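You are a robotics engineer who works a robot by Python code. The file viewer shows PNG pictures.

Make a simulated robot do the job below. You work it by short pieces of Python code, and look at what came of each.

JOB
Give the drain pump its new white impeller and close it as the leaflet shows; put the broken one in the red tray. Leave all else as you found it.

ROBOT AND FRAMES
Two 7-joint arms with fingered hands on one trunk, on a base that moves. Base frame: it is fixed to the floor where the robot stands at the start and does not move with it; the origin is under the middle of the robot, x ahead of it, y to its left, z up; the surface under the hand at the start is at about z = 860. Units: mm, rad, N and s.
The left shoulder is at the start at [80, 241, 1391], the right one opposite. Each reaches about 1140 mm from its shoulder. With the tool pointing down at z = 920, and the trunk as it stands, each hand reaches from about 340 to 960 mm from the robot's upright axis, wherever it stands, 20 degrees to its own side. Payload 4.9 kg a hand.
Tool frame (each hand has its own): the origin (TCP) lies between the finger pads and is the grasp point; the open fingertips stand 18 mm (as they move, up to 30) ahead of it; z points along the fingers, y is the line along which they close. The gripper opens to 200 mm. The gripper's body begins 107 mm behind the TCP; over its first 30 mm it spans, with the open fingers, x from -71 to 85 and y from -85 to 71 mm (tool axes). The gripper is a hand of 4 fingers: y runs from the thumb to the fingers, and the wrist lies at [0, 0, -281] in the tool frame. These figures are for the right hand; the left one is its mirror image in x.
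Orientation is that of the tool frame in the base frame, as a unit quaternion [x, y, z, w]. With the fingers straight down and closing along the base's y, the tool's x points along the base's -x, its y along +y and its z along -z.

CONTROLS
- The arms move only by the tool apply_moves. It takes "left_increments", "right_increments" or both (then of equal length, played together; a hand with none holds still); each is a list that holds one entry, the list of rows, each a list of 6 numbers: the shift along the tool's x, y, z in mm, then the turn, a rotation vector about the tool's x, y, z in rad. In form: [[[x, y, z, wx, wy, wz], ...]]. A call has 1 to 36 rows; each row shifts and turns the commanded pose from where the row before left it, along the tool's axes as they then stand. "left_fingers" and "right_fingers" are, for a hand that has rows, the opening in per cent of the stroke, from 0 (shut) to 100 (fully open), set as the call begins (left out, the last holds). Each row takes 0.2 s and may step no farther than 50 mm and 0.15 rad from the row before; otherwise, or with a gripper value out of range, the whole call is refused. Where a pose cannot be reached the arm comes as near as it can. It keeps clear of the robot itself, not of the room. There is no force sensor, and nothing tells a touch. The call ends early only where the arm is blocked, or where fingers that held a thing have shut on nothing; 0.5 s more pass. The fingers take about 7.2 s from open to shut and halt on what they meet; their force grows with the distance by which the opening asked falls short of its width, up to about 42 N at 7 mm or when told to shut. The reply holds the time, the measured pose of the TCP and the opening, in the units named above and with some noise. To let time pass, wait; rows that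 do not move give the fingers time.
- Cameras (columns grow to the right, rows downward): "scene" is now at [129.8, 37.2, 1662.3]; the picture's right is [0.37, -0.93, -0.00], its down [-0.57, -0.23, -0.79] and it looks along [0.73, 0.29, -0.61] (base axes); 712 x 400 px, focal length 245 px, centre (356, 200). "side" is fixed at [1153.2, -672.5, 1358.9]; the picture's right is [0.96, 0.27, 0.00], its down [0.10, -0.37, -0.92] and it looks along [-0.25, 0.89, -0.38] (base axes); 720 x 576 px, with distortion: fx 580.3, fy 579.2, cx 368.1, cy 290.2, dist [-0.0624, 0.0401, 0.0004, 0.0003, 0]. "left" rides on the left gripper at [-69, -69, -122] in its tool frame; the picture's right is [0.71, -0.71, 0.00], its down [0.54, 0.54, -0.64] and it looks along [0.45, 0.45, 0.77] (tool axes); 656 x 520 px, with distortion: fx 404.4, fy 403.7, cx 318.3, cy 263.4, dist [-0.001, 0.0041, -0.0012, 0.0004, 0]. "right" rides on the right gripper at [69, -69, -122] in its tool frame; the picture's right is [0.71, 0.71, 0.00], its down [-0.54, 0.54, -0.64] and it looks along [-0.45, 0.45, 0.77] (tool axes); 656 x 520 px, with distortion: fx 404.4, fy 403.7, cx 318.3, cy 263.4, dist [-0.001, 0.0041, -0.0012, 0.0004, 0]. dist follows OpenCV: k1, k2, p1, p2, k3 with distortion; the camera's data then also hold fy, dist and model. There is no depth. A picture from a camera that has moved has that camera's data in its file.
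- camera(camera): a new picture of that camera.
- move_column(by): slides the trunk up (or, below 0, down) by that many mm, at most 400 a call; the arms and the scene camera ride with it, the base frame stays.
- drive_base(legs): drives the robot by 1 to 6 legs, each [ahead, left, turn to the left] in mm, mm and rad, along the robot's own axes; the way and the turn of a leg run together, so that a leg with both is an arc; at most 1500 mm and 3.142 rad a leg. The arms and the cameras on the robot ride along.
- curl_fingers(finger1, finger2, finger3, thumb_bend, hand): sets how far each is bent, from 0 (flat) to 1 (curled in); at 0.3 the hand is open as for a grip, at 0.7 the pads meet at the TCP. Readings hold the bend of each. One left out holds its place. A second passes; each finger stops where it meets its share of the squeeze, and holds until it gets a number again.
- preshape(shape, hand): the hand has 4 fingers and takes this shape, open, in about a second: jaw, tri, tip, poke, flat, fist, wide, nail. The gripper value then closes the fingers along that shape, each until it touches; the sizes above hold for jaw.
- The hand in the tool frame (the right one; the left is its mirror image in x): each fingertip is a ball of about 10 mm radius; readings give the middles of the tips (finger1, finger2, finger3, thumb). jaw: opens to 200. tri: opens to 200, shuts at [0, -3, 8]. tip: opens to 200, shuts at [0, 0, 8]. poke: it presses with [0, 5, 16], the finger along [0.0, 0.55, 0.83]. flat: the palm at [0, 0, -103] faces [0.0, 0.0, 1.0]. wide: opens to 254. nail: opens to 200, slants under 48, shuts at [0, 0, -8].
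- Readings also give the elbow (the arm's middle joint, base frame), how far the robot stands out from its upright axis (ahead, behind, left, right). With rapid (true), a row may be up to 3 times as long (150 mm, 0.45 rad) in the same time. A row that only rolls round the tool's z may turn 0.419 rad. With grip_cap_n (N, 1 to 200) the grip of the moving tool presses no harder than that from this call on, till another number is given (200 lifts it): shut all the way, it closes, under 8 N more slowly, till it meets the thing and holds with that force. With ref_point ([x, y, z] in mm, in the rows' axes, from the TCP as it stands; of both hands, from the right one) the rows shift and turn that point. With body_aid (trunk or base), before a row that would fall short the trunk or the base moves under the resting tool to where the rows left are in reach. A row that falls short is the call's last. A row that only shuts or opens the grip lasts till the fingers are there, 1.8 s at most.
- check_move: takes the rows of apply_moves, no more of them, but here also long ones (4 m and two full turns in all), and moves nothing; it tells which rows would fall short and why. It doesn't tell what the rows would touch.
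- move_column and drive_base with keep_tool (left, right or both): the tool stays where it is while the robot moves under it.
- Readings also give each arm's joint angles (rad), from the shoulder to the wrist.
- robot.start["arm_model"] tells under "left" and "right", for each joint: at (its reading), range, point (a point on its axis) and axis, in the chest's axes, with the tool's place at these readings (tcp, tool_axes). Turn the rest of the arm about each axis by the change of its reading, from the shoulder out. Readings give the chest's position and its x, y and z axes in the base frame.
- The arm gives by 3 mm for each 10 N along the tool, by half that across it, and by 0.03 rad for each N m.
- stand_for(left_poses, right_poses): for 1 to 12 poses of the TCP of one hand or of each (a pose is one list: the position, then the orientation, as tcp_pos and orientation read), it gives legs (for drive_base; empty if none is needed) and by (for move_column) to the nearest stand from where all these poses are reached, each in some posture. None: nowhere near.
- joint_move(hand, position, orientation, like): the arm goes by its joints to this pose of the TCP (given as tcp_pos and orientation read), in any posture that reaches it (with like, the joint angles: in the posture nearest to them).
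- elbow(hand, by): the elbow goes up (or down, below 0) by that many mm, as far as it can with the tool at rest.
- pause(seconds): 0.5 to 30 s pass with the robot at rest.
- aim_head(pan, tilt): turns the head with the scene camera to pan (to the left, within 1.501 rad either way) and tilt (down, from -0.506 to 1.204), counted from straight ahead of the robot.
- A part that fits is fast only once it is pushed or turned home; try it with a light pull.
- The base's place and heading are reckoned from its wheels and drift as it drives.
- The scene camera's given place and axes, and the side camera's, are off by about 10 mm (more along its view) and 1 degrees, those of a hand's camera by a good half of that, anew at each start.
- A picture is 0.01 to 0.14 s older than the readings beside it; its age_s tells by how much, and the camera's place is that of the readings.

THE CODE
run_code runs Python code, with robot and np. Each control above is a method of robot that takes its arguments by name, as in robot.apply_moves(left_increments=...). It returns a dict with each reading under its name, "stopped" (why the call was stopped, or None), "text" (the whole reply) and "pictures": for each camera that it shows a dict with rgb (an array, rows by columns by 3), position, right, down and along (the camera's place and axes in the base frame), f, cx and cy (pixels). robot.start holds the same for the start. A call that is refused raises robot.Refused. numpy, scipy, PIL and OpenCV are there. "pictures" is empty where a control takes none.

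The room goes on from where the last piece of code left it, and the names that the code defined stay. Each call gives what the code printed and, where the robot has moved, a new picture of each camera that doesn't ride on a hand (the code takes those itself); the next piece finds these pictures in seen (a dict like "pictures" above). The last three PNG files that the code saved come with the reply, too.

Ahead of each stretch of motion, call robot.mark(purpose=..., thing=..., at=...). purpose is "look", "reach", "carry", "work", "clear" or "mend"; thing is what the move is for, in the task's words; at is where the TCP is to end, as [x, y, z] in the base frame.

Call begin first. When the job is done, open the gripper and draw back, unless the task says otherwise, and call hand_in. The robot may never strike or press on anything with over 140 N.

Request:
begin()

```text
The code runs in /workdir/runs/start0.
time_s: 0.0
left_tcp_pos: [614.6, 286.4, 1104.2]
left_orientation: [0.0, 1.0, 0.001, -0.002]
left_gripper_width: 199.9
left_shape: jaw
left_bend: [0.3, 0.3, 0.3, 0.3]
left_fingertips: [[-109.4, -0.2, 8.1], [0.0, 109.8, 7.6], [110.1, 0.5, 7.4], [0.2, -109.8, 8.7]]
left_joint angles: [0.972, 1.148, -1.257, 2.016, 1.288, -2.014, 2.482]
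left_elbow: [347.7, 561.5, 1219.6]
right_tcp_pos: [767.9, -279.3, 1046.4]
right_orientation: [0.0, 1.0, 0.0, -0.001]
right_gripper_width: 200.1
right_shape: jaw
right_bend: [0.3, 0.3, 0.3, 0.3]
right_fingertips: [[108.5, -0.2, 8.3], [0.3, 108.4, 8.4], [-109.0, 0.2, 7.7], [0.0, -109.8, 7.6]]
right_joint angles: [0.639, 1.012, -0.983, 1.504, 0.899, -2.018, -1.038]
right_elbow: [415.6, -444.1, 1173.7]
trunk travel left (down, up): [-409.0, 431.0]
robot x, y, heading: [-0.5, -1.0, -0.002]
stands out: [887.0, 300.0, 653.0, 538.0]
chest position: [6.1, 0.5, 1389.5]
chest axes: [[1.0, 0.0, -0.005], [0.0, 1.0, -0.0003], [0.005, 0.0003, 1.0]]
head pan, tilt: [0.38, 0.654]
at 0 s; pictures: scene, side
```

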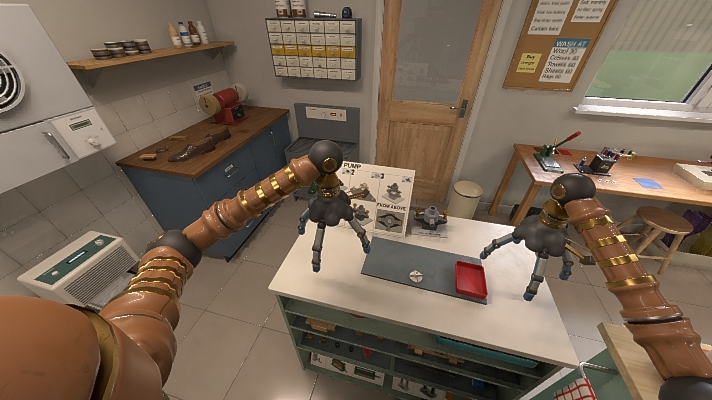

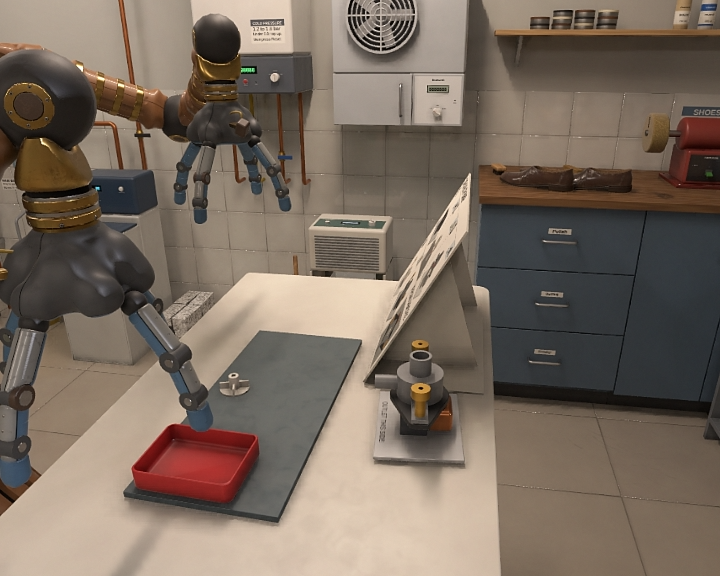

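```python
from PIL import Image
import json
print(robot.start.keys())
P={}
for c in ['scene','side','left','right']:
    r=robot.camera(camera=c)
    p=r['pictures'][c]; P[c]=p
    print(c,{k:v for k,v in p.items() if k!='rgb'})
    Image.fromarray(p['rgb']).save(c+'.png')
im=Image.fromarray(P['scene']['rgb']).crop((300,140,520,320)).resize((1320,1080),Image.LANCZOS); im.save('sc.png')
print(robot.start['arm_model'])
```

```text
dict_keys(['stopped', 'text', 'time_s', 'left_tcp_pos', 'left_orientation', 'left_gripper_width', 'left_shape', 'left_bend', 'left_fingertips', 'left_joint angles', 'left_elbow', 'right_tcp_pos', 'right_orientation', 'right_gripper_width', 'right_shape', 'right_bend', 'right_fingertips', 'right_joint angles', 'right_elbow', 'trunk travel left (down, up)', 'robot x, y, heading', 'stands out', 'chest position', 'chest axes', 'head pan, tilt', 'pictures', 'arm_model'])
scene {'position': array([ 129.8,   37.2, 1662.3]), 'right': array([ 0.3718, -0.9283, -0.0015]), 'down': array([-0.5685, -0.2264, -0.7909]), 'along': array([ 0.7339,  0.295 , -0.6119]), 'f': 245.4, 'cx': 356.0, 'cy': 200.0, 'age_s': 0.042}
side {'position': array([1153.2, -672.5, 1358.9]), 'right': array([0.9619, 0.2734, 0.    ]), 'down': array([ 0.1045, -0.3677, -0.9241]), 'along': array([-0.2527,  0.8889, -0.3822]), 'f': 580.3, 'cx': 368.1, 'cy': 290.2, 'fy': 579.2, 'dist': array([-0.0624,  0.0401,  0.0004,  0.0003,  0.    ]), 'model': 'radial', 'age_s': 0.081}
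left {'position': array([ 682.6,  217.4, 1226.3]), 'right': array([-0.707 , -0.7072,  0.0015]), 'down': array([-0.5402,  0.5414,  0.6443]), 'along': array([-0.4564,  0.4548, -0.7648]), 'f': 404.4, 'cx': 318.3, 'cy': 263.4, 'fy': 403.7, 'dist': array([-0.001 ,  0.0041, -0.0012,  0.0004,  0.    ]), 'model': 'radial', 'age_s': 0.043}
right {'position': array([ 698.8, -348.5, 1166.7]), 'right': array([-7.063e-01,  7.079e-01,  6.000e-04]), 'down': array([0.5435, 0.5416, 0.6414]), 'along': array([ 0.4537,  0.4534, -0.7672]), 'f': 404.4, 'cx': 318.3, 'cy': 263.4, 'fy': 403.7, 'dist': array([-0.001 ,  0.0041, -0.0012,  0.0004,  0.    ]), 'model': 'radial', 'age_s': 0.038}
{'left': {'at': [0.97232, 1.14912, -1.25594, 2.01551, 1.28875, -2.01428, 2.48099], 'range': [[-1.8675, 1.8675], [-1.15192, 2.16421], [-2.56563, 2.56563], [0.03491, 2.56563], [-2.86234, 2.86234], [-2.00713, 2.00713], [-3.00197, 3.00197]], 'point': [[72.6, 240.4, 110.9], [73.1, 240.5, 0.6], [142.3, 341.6, -53.9], [339.3, 559.8, -169.3], [446.6, 486.0, -122.1], [601.0, 285.8, -0.4], [601.7, 285.8, -70.4]], 'axis': [[-0.005, -0.0003, 1.0], [0.8261, -0.5634, 0.0039], [-0.5161, -0.7539, 0.4065], [0.0409, -0.4958, -0.8675], [-0.5504, 0.7135, -0.4337], [-0.7896, -0.6136, -0.0074], [-0.009, -0.0005, 1.0]], 'slides': [False, False, False, False, False, False, False], 'tcp': [603.6, 285.9, -281.1], 'tool_axes': [[-1.0, -0.0001, -0.009], [-0.0001, 1.0, 0.0005], [0.009, 0.0005, -1.0]]}, 'right': {'at': [0.63879, 1.01281, -0.98192, 1.50482, 0.89797, -2.0183, -1.0383], 'range': [[-1.8675, 1.8675], [-1.15192, 2.16421], [-2.56563, 2.56563], [0.03491, 2.56563], [-2.86234, 2.86234], [-2.00713, 2.00713], [-3.00197, 3.00197]], 'point': [[72.6, -241.4, 110.7], [73.1, -241.4, 0.4], [164.8, -309.2, -70.2], [409.1, -447.1, -215.2], [537.4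, -408.9, -180.2], [754.4, -280.4, -56.9], [755.0, -280.4, -126.9]], 'axis': [[0.005, 0.0003, -1.0], [-0.5962, -0.8028, -0.0032], [0.6837, -0.5056, -0.5262], [0.0188, -0.7086, 0.7053], [0.773, 0.4577, 0.4393], [0.5077, -0.8615, 0.0044], [0.0085, -0.0001, -1.0]], 'slides': [False, False, False, False, False, False, False], 'tcp': [756.8, -280.5, -337.6], 'tool_axes': [[-1.0, 0.0, -0.0085], [0.0, 1.0, -0.0001], [0.0085, -0.0001, -1.0]]}}
at 0 s; pictures: left.png, right.png, sc.png
```

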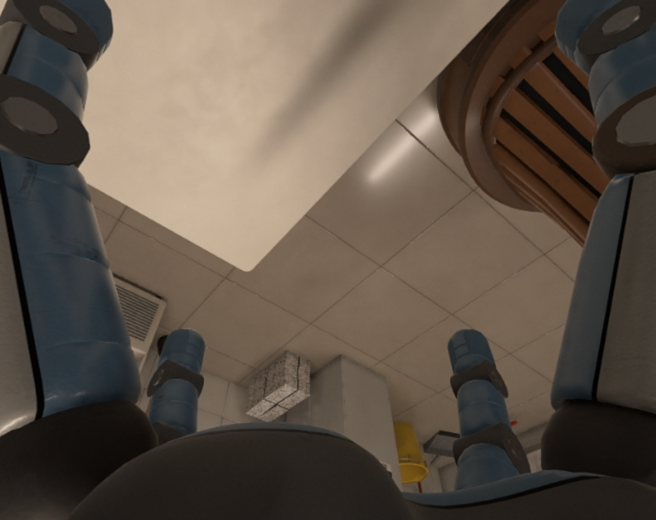

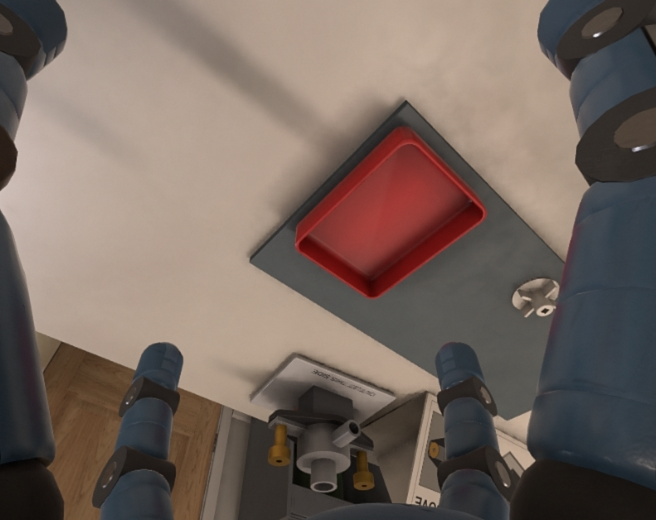

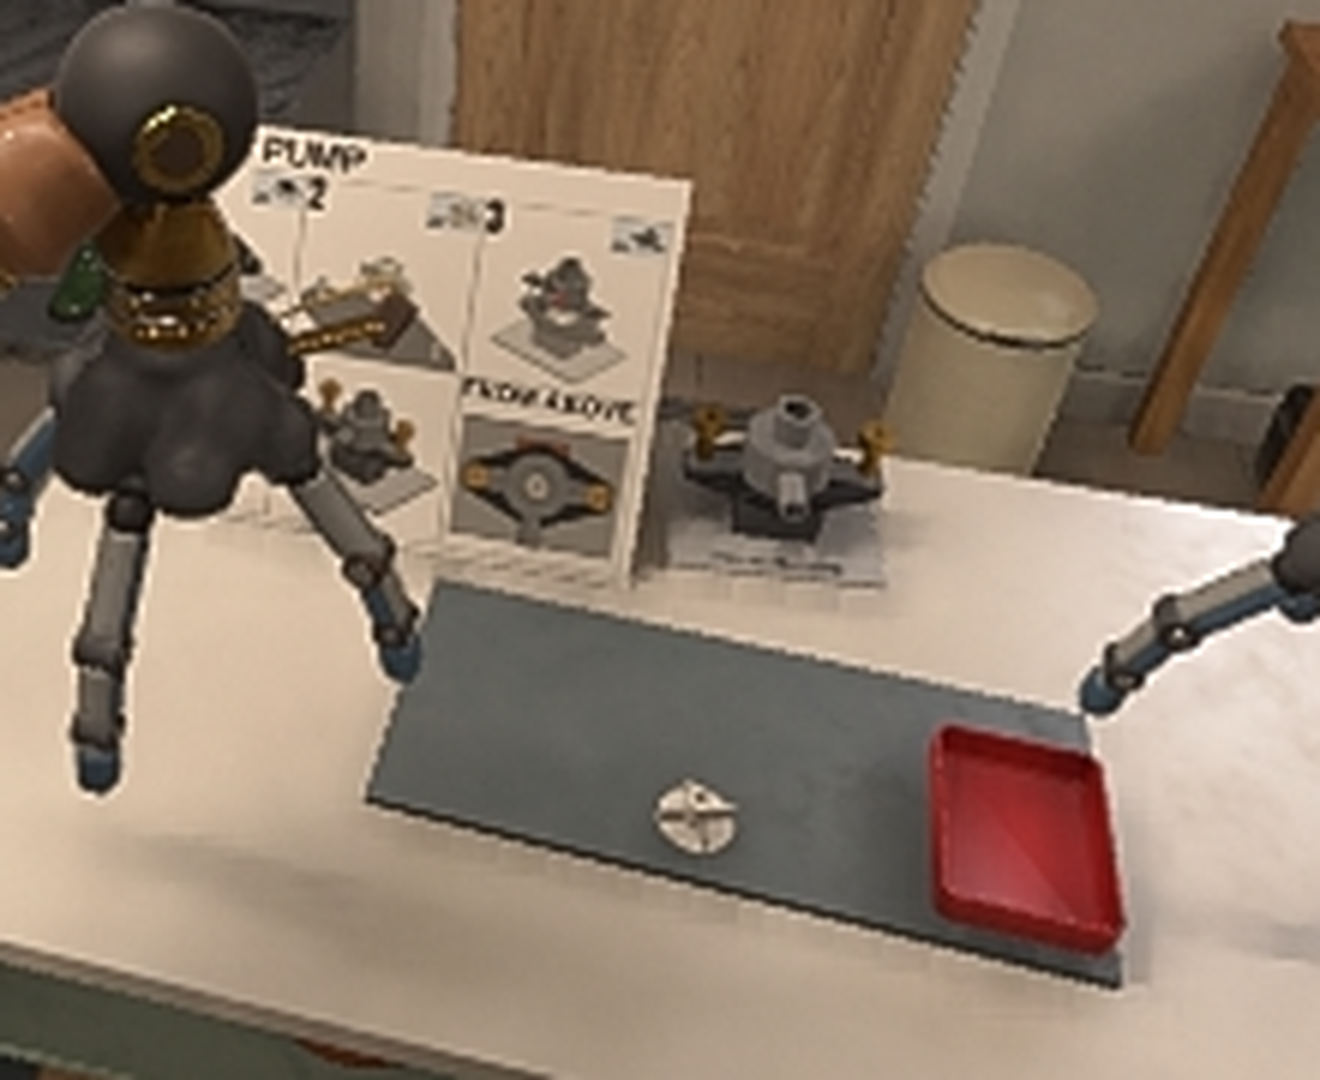

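```python
import cv2
from scipy.spatial.transform import Rotation as Rot
np.set_printoptions(precision=3,suppress=True,linewidth=160)
def KD(p):
    K=np.array([[p['f'],0,p['cx']],[0,p.get('fy',p['f']),p['cy']],[0,0,1.]])
    return K,np.array(p.get('dist',np.zeros(5)),float)
def camR(p): return np.array([p['right'],p['down'],p['along']],float).T
def ray(p,u,v):
    K,D=KD(p); x=cv2.undistortPoints(np.array([[[u,v]]],float),K,D)[0,0]
    d=camR(p)@np.array([x[0],x[1],1]); return np.array(p['position'],float),d/np.linalg.norm(d)
def onz(p,u,v,z):
    o,d=ray(p,u,v); return o+d*(z-o[2])/d[2]
def proj(p,X):
    K,D=KD(p); X=np.atleast_2d(np.array(X,float)); c=(X-p['position'])@camR(p)
    return cv2.projectPoints(c,np.zeros(3),np.zeros(3),K,D)[0][:,0]
def tri(*obs):
    A=np.zeros((3,3));b=np.zeros(3);rs=[]
    for p,u,v in obs:
        o,d=ray(p,u,v);M=np.eye(3)-np.outer(d,d);A+=M;b+=M@o;rs.append((o,M))
    X=np.linalg.solve(A,b); return X,[round(float(np.linalg.norm(M@(X-o))),1) for o,M in rs]
def crop(p,box,s,name,rot=0,grid=None):
    im=Image.fromarray(p['rgb']).crop(box); im=im.resize((int(im.width*s),int(im.height*s)),Image.BICUBIC)
    if grid:
        from PIL import ImageDraw
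        d=ImageDraw.Draw(im)
        for u in range((box[0]//grid+1)*grid,box[2],grid):
            x=(u+.5-box[0])*s; d.line([(x,0),(x,10)],fill='cyan'); d.text((x+2,10),str(u),fill='cyan')
            for v in range((box[1]//grid+1)*grid,box[3],grid):
                y=(v+.5-box[1])*s; d.ellipse([x-1,y-1,x+1,y+1],fill='cyan')
        for v in range((box[1]//grid+1)*grid,box[3],grid):
            y=(v+.5-box[1])*s; d.line([(0,y),(10,y)],fill='cyan'); d.text((12,y-5),str(v),fill='cyan')
    if rot: im=im.rotate(rot,expand=True)
    im.save(name)
crop(P['side'],(350,320,490,480),7,'a.png',grid=10)
crop(P['right'],(240,340,410,510),6,'b.png',grid=10)
crop(P['side'],(200,360,270,410),12,'c.png',grid=10)
```

```text
at 0 s; pictures: a.png, b.png, c.png
```

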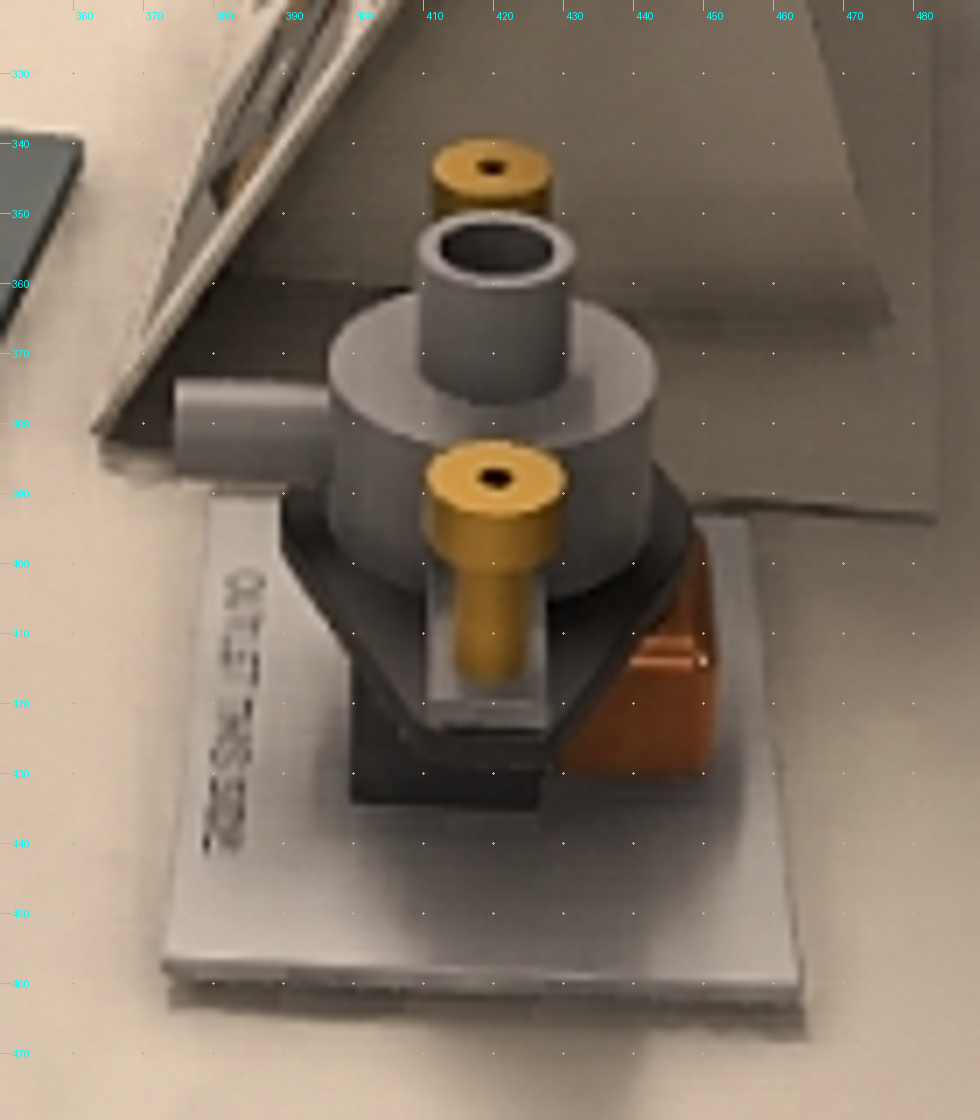

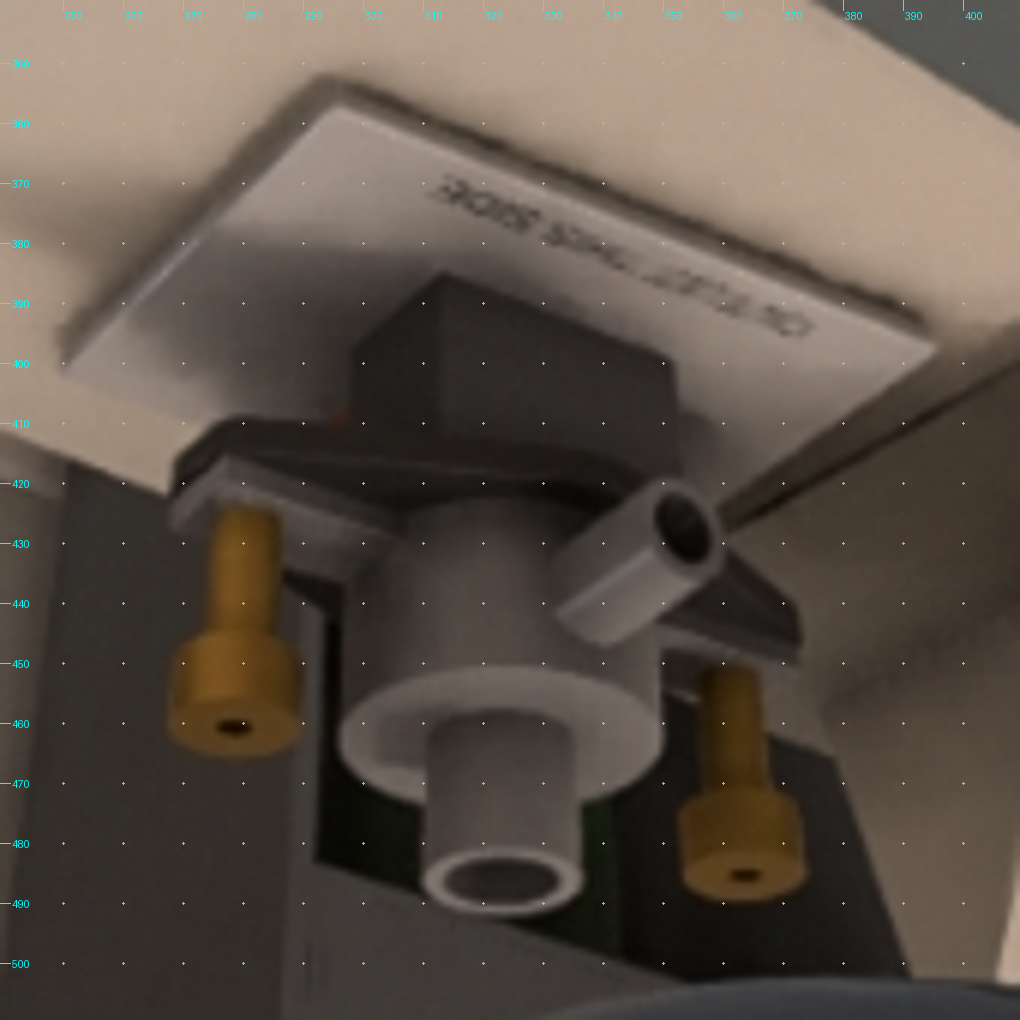

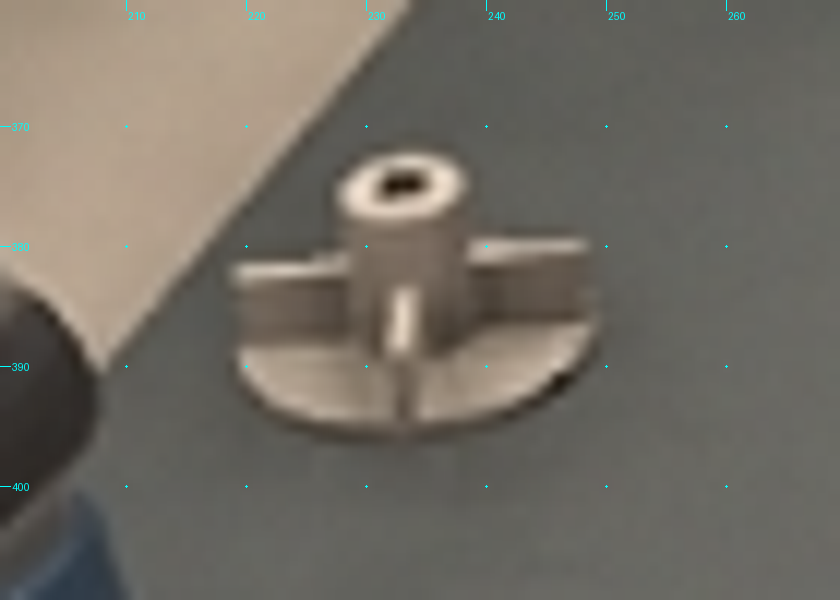

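```python
S,Rr,H=P['side'],P['right'],P['scene']
def hs(x,y): return (H,300+x/6-.5,140+y/6-.5)
print('nutR',tri((S,420.2,387.8),(Rr,278.5,460.6)),tri((S,420.2,387.8),(Rr,278.5,460.6),hs(876,434)))
print('nutL',tri((S,419.8,343.4),(Rr,363.5,485.3)),tri((S,419.8,343.4),(Rr,363.5,485.3),hs(711,413)))
print('inlet',tri((S,420.4,355),(Rr,323.2,486.2)))
print('plate near right',tri((S,373,456.5),(Rr,296,357)))
print('plate far right',tri((S,463.5,460),(Rr,250,401)))
print('imp',tri((S,233,375),(Rr,545,311)),tri((S,233,375),(Rr,545,311),hs(700,798)))
print('mat',tri((S,279,518),(Rr,250,260)),tri((S,124,492),(Rr,406,101)),tri((S,361,339),hs(440,580)),tri((S,259,331),hs(367,797)))
print('leaf BR',tri((S,363,381),hs(633,586)),'TR',tri((S,470,174),hs(692,183)))
for u,v in [(403,127),(486,212),(372,297),(296,241)]: print('tray',onz(Rr,u,v,893))
print('leaf',[onz(*hs(*a),862) for a in [(633,586),(220,520)]])
print('table',[onz(H,*a,860) for a in [(267,288),(578,366),(535,229)]])
```

```text
nutR (array([1046.262,  -61.604,  969.495]), [2.7, 2.7]) (array([1051.962,  -35.809,  955.11 ]), [9.9, 17.5, 14.1])
nutL (array([1023.265,   52.941,  970.102]), [3.1, 3.1]) (array([1028.609,   84.358,  955.762]), [10.8, 16.6, 11.8])
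inlet (array([1034.81 ,   -3.994,  983.365]), [2.9, 2.9])
plate near right (array([993.329, -90.217, 874.616]), [2.5, 2.5])
plate far right (array([1106.601,  -67.903,  874.997]), [3.5, 3.5])
imp (array([746.102,   5.054, 901.526]), [1.7, 1.7]) (array([739.276,  32.74 , 882.574]), [8.9, 10.7, 5.8])
mat (array([ 918.339, -219.771,  870.973]), [2.7, 2.7]) (array([ 723.438, -234.96 ,  873.026]), [2.1, 2.1]) (array([875.256, 255.736, 858.839]), [0.3, 0.3]) (array([675.286, 237.35 , 857.639]), [0.5, 0.5])
leaf BR (array([921.077, 118.717, 857.594]), [2.1, 2.1]) TR (array([1051.743,  146.244, 1168.989]), [34.8, 34.8])
tray [ 732.916 -231.958  893.   ]
tray [ 728.478 -129.799  893.   ]
tray [ 854.176 -121.282  893.   ]
tray [ 856.477 -217.475  893.   ]
leaf [array([919.225, 119.586, 862.   ]), array([869.307, 434.854, 862.   ])]
table [array([484.074, 530.682, 860.   ]), array([ 608.897, -450.451,  860.   ]), array([1194.959, -427.147,  860.   ])]
at 0 s; pictures: none, as the robot has not moved
```

```python
L=P['left']
for z in (30,100,200,300):
    print(z,[ (onz(L,u,v,z)[:2].round(), round(np.linalg.norm(onz(L,u,v,z)[:2]))) for u,v in [(438,100),(447,145),(470,183),(500,204),(535,211)]])
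print('table L',[onz(L,u,v,860) for u,v in [(248,272),(510,0),(90,187)]])
print('cab',[onz(H,u,v,0) for u,v in [(301,368),(400,399)]],[onz(H,u,v,825) for u,v in [(275,295),(545,366)]])
# leaflet right edge plane
n=np.array([-np.sin(.16),np.cos(.16),0]); B=np.array([921,118,860.])
for u,v in [(470,174),(363,381),(483,394),(476,365)]:
    o,d=ray(S,u,v); print(o+d*((B-o)@n)/(d@n))
o,d=ray(*hs(692,183)); print([ (o+d*(z-o[2])/d[2]) for z in (1080,1100,1120,1140)])
print('R cam leaf BR', tri((S,363,381),(Rr,428,392)))
crop(S,(340,150,510,410),4,'a.png',grid=10)
crop(Rr,(380,370,560,520),6,'b.png',grid=10)
```

```text
30 [(array([161., 249.]), 296), (array([ 26., 307.]), 308), (array([-141.,  328.]), 356), (array([-285.,  298.]), 412), (array([-397.,  226.]), 457)]
100 [(array([191., 247.]), 312), (array([ 65., 302.]), 309), (array([-92., 321.]), 334), (array([-228.,  293.]), 372), (array([-334.,  226.]), 403)]
200 [(array([235., 245.]), 339), (array([119., 294.]), 318), (array([-24., 312.]), 313), (array([-147.,  287.]), 322), (array([-244.,  225.]), 332)]
300 [(array([278., 242.]), 369), (array([174., 287.]), 336), (array([ 45., 303.]), 306), (array([-67., 280.]), 288), (array([-154.,  224.]), 272)]
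table L [array([514.4  , 504.727, 860.   ]), array([546.523, 145.85 , 860.   ]), array([701.075, 527.794, 860.   ])]
cab [array([506.629, 539.001,   0.   ]), array([580.083, -35.783,   0.   ])] [array([486.681, 506.013, 825.   ]), array([ 593.421, -380.771,  825.   ])]
[1069.327  141.937 1201.061]
[919.792 117.805 856.109]
[1113.21   149.019  845.2  ]
[1098.294  146.612  898.176]
[array([1137.851,  150.281, 1080.   ]), array([1103.228,  146.397, 1100.   ]), array([1068.605,  142.513, 1120.   ]), array([1033.982,  138.629, 1140.   ])]
R cam leaf BR (array([928.707,  85.124, 872.812]), [3.5, 3.5])
at 0 s; pictures: a.png, b.png
```

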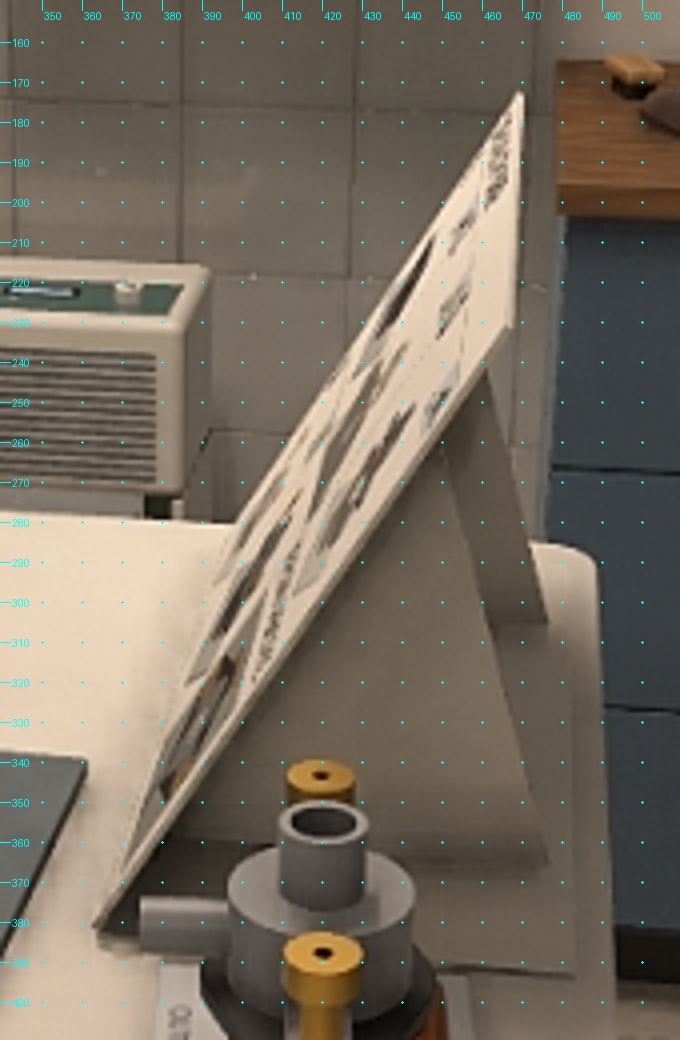

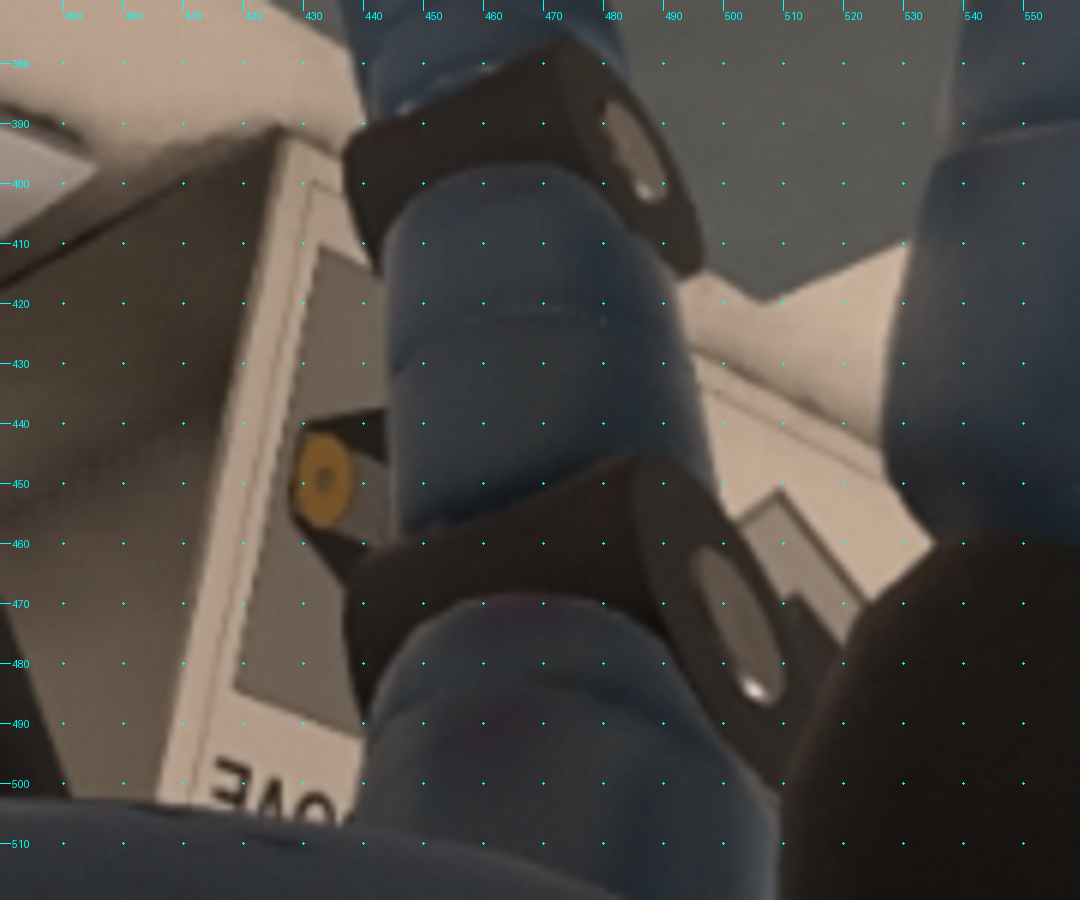

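```python
from scipy.spatial.transform import Slerp
ST={'r':robot.start}
def upd(r):
    ST['r']=r
    if r.get('stopped'): print('STOPPED:',r['stopped'])
    return r
def pose(h,r=None):
    r=r or ST['r']; return np.array(r[h+'_tcp_pos'],float),Rot.from_quat(r[h+'_orientation'])
CMD={h:pose(h) for h in ('left','right')}
DOWN=Rot.from_quat([0,1,0,0])
def Rz(a): return Rot.from_rotvec([0,0,a])
def down(yaw_deg,tilt_deg=0,toward_deg=0):
    # fingers down, turned by yaw about base z; fingers then lean by tilt toward the azimuth given
    t=np.radians(toward_deg); ax=np.array([np.sin(t),-np.cos(t),0])
    return Rot.from_rotvec(ax*np.radians(tilt_deg))*Rz(np.radians(yaw_deg))*DOWN
def seg(a,b,step=40,astep=.13,n=None):
    d=np.linalg.norm(b[0]-a[0]); w=(a[1].inv()*b[1]).as_rotvec()
    n=n or max(1,int(np.ceil(d/step)),int(np.ceil(np.linalg.norm(w)/astep)))
    return [(a[0]+(b[0]-a[0])*k/n,a[1]*Rot.from_rotvec(w*k/n)) for k in range(1,n+1)]
def rows_of(a,ps):
    out=[]
    for b in ps:
        out.append([float(x) for x in np.r_[a[1].inv().apply(b[0]-a[0]),(a[1].inv()*b[1]).as_rotvec()]]); a=b
    return out
def path(h,*wps,step=40,astep=.13):
    a=CMD[h];ps=[]
    for w in wps:
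        b=(np.array(w[0],float),w[1] if w[1] is not None else a[1]); ps+=seg(a,b,w[2] if len(w)>2 else step,astep); a=b
    return ps
def show(h):
    r=ST['r'];p,q=pose(h)
    print(h,'t',r['time_s'],'pos',p,'err',p-CMD[h][0],'rerr',(q*CMD[h][1].inv()).as_rotvec(),'w',r[h+'_gripper_width'],'q',r[h+'_joint angles'])
def play(h,ps,fingers=None,quiet=False,**kw):
    for i in range(0,len(ps),36):
        c=ps[i:i+36]; a={h+'_increments':[rows_of(CMD[h],c)]}
        if fingers is not None and i==0: a[h+'_fingers']=fingers
        r=upd(robot.apply_moves(**a,**kw)); CMD[h]=c[-1]
        if r.get('stopped'): print(r['text']); break
    if not quiet: show(h)
    return r
def check(h,ps):
    print(robot.check_move(**{h+'_increments':[rows_of(CMD[h],ps)]})['text'])
def snap(c,name=None):
    r=robot.camera(camera=c); p=r['pictures'][c]
    if name: Image.fromarray(p['rgb']).save(name)
    return p
RL=down(-126,18,9)
print(RL.apply([.45,.45,.77]), RL.apply([-69,-69,-122]))
check('left',path('left',([615,255,1090],RL)))
print(robot.camera(camera='side').keys())
```

```text
[ 0.833  0.132 -0.536] [-128.898  -20.415   85.875]
every row is in reach
left fingertips at the last pose, as now bent (base frame): [[555.0, 167.0, 1058.0], [701.0, 190.0, 1107.0], [677.0, 344.0, 1106.0], [531.0, 321.0, 1058.0]]
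dict_keys(['stopped', 'text', 'taken', 'pictures'])
at 0 s; pictures: scene, side
```

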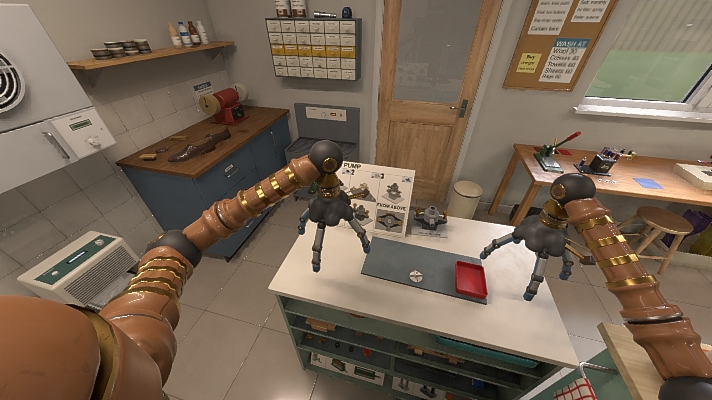

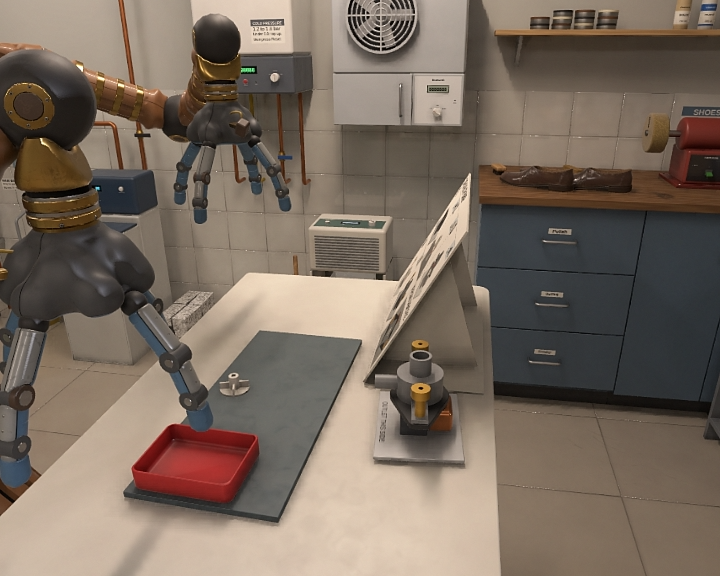

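```python
robot.mark(purpose='reach',thing='drain pump',at=[958,-279,1046])
r=upd(robot.drive_base(legs=[[190,0,0]])); print(r['text'])
CMD={h:pose(h) for h in ('left','right')}
robot.mark(purpose='look',thing='leaflet',at=[800,255,1085])
play('left',path('left',([800,255,1085],RL),astep=.145))
L1=snap('left','l.png')
crop(L1,(60,0,600,480),2.4,'a.png',rot=180)
```

```text
time_s: 1.9
left_tcp_pos: [807.8, 285.0, 1102.9]
left_orientation: [0.0, 1.0, 0.001, -0.002]
left_gripper_width: 199.9
left_shape: jaw
left_bend: [0.3, 0.3, 0.3, 0.3]
left_fingertips: [[-109.4, -0.2, 8.1], [0.0, 109.8, 7.6], [110.1, 0.5, 7.4], [0.2, -109.8, 8.7]]
left_joint angles: [0.974, 1.148, -1.255, 2.019, 1.292, -2.016, 2.484]
left_elbow: [537.6, 560.3, 1219.9]
right_tcp_pos: [959.4, -280.9, 1045.2]
right_orientation: [0.0, 1.0, -0.001, -0.002]
right_gripper_width: 200.1
right_shape: jaw
right_bend: [0.3, 0.3, 0.3, 0.3]
right_fingertips: [[108.5, -0.2, 8.3], [0.3, 108.4, 8.4], [-109.0, 0.2, 7.7], [0.0, -109.8, 7.6]]
right_joint angles: [0.641, 1.012, -0.981, 1.51, 0.899, -2.023, -1.037]
right_elbow: [602.5, -450.3, 1173.3]
trunk travel left (down, up): [-409.0, 431.0]
robot x, y, heading: [190.3, -1.3, -0.002]
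stands out: [889.0, 300.0, 653.0, 538.0]
chest position: [201.0, -1.1, 1391.1]
chest axes: [[1.0, -0.0007, -0.0076], [0.0007, 1.0, -0.0003], [0.0076, 0.0003, 1.0]]
head pan, tilt: [0.38, 0.654]
left t 5.6 pos [ 797.1  254.3 1084.7] err [-2.9 -0.7 -0.3] rerr [-0.001 -0.005 -0.001] w 199.9 q [1.075, 1.527, -1.642, 2.281, 1.173, -1.478, 0.599]
at 6 s; pictures: scene, side, l.png, a.png
```

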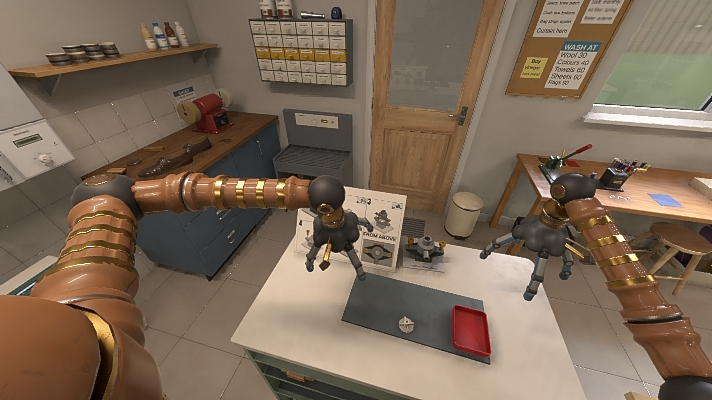

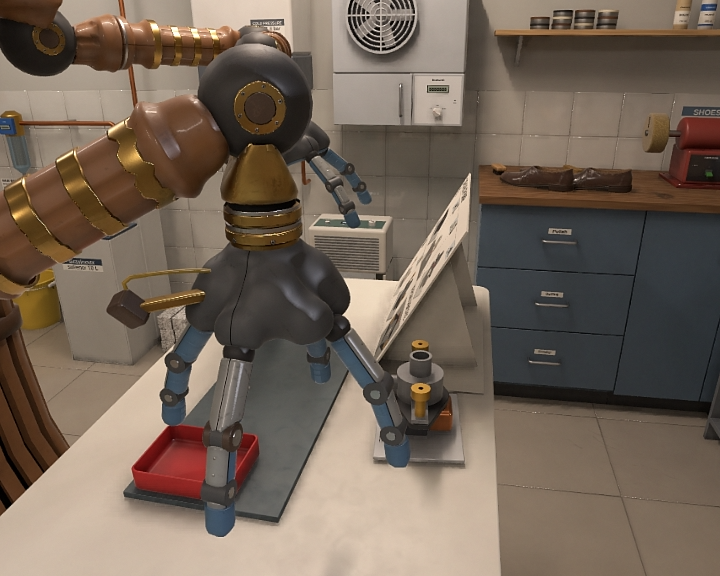

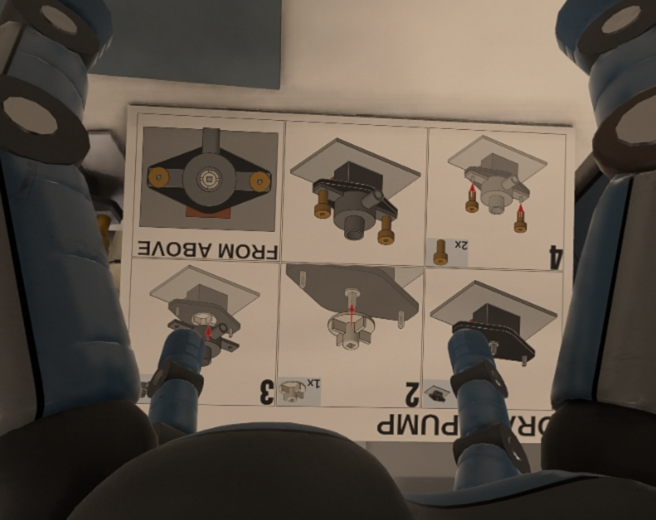

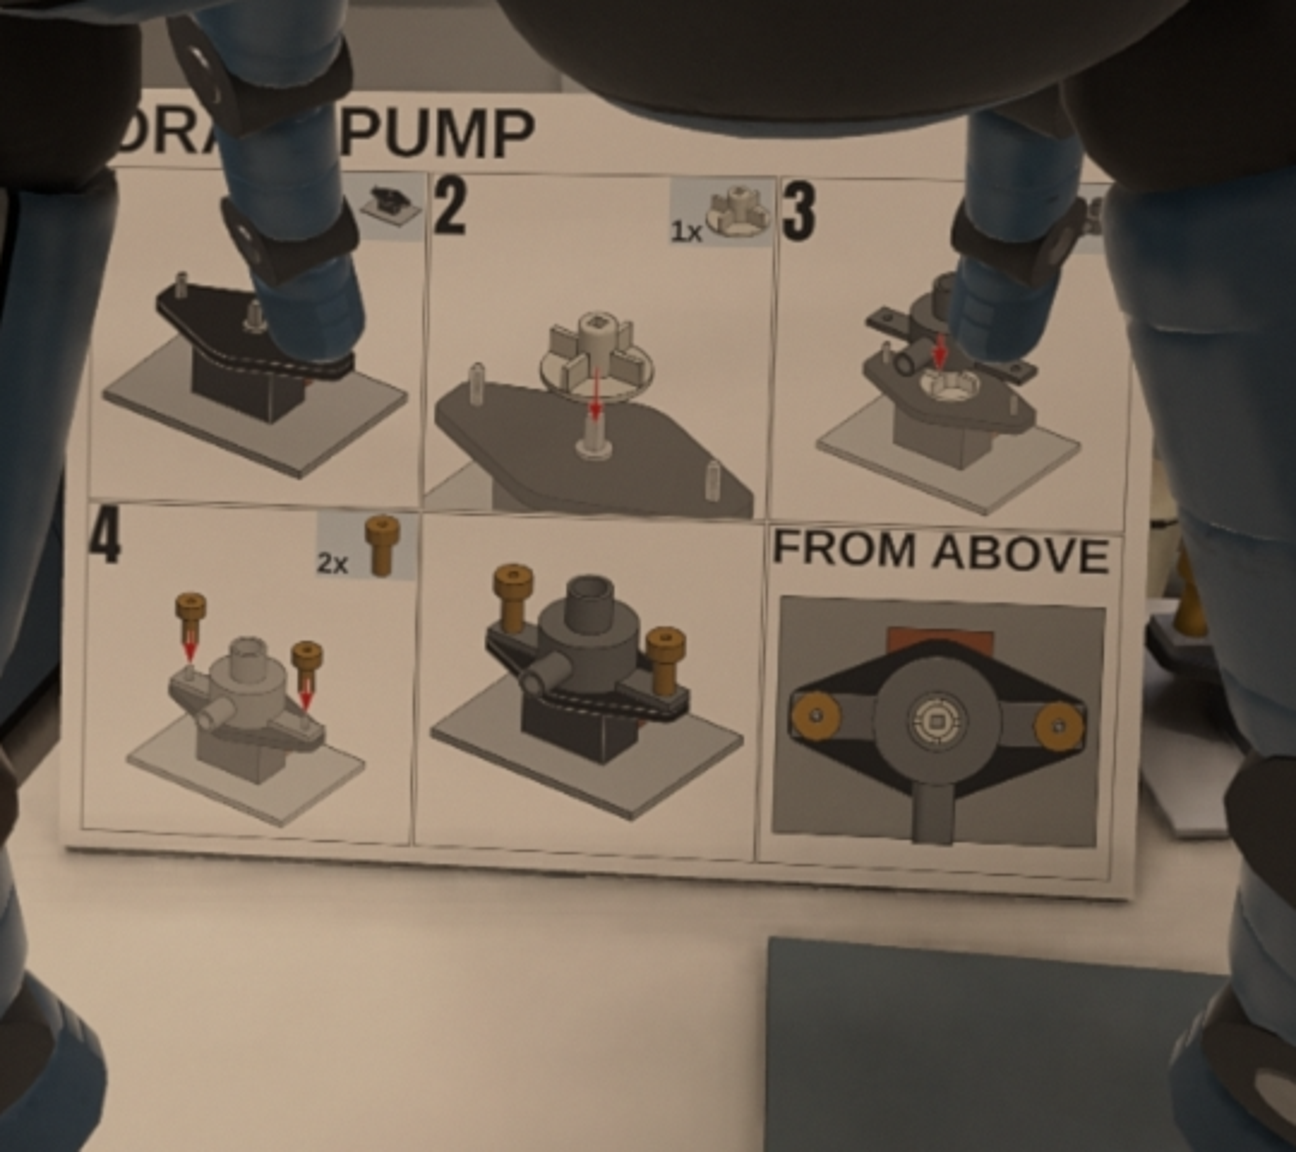

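```python
def avg(c,n=6,name=None,gain=1.0):
    ps=[snap(c) for _ in range(n)]; p=dict(ps[-1])
    p['rgb']=np.clip(np.mean([q['rgb'].astype(float) for q in ps],0)*gain,0,255).round().astype(np.uint8)
    for k in ('position','right','down','along'): p[k]=np.mean([q[k] for q in ps],0)
    p['sd']=np.std([q['position'] for q in ps],0)
    if name: Image.fromarray(p['rgb']).save(name)
    return p
L1=avg('left',8,gain=1.3); print(L1['sd'],L1['position'])
crop(L1,(280,120,570,270),5.5,'a.png',rot=180)
crop(L1,(130,255,430,410),5.5,'b.png',rot=180)
R1=avg('right',6,'r.png',1.2)
```

```text
[0. 0. 0.] [ 667.9  236.  1170.9]
at 6 s; pictures: a.png, b.png, r.png
```

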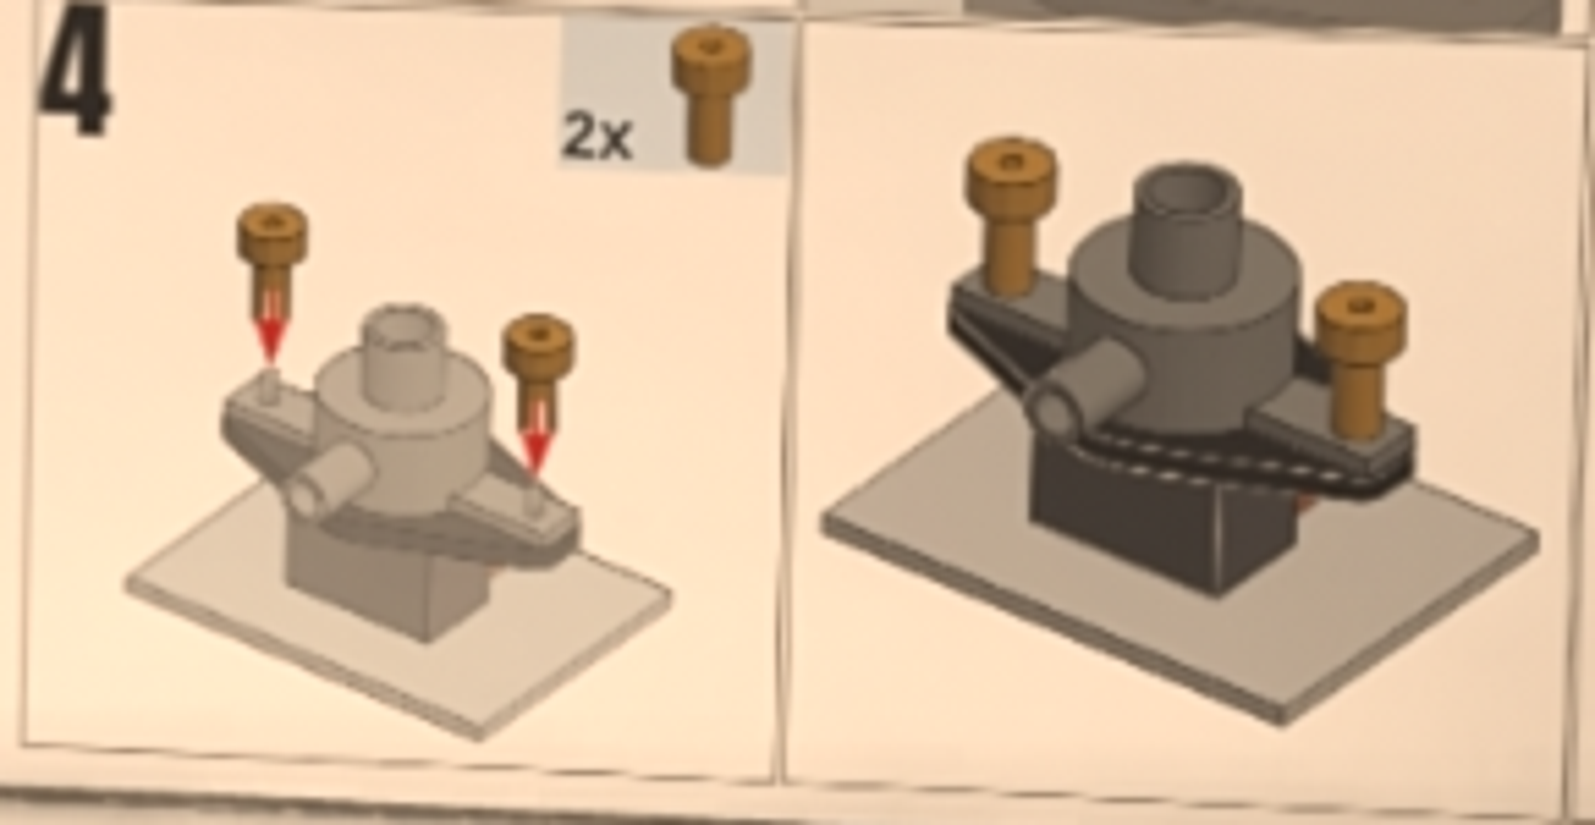

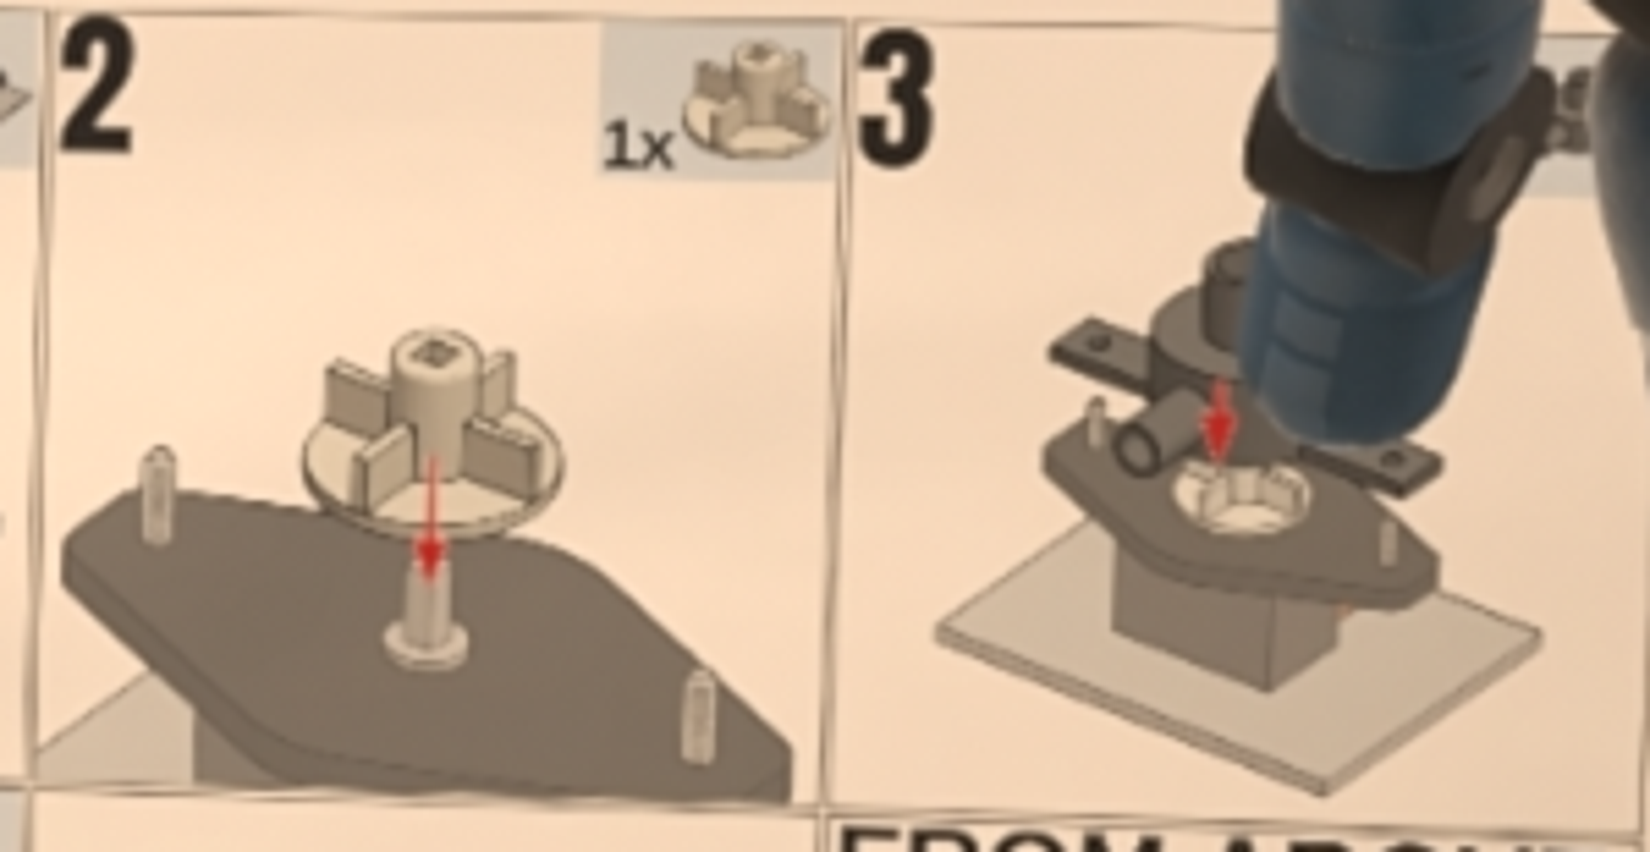

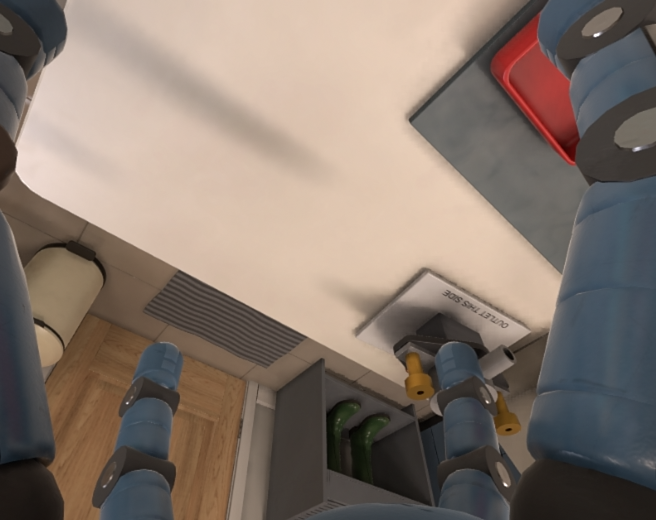

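```python
S1=avg('side',6); H1=avg('scene',6)
crop(R1,(345,255,565,445),6,'a.png',grid=10)
crop(L1,(70,60,300,260),6,'b.png',grid=10)
crop(H1,(330,180,500,370),7,'c.png',grid=10)
```

```text
at 6 s; pictures: a.png, b.png, c.png
```

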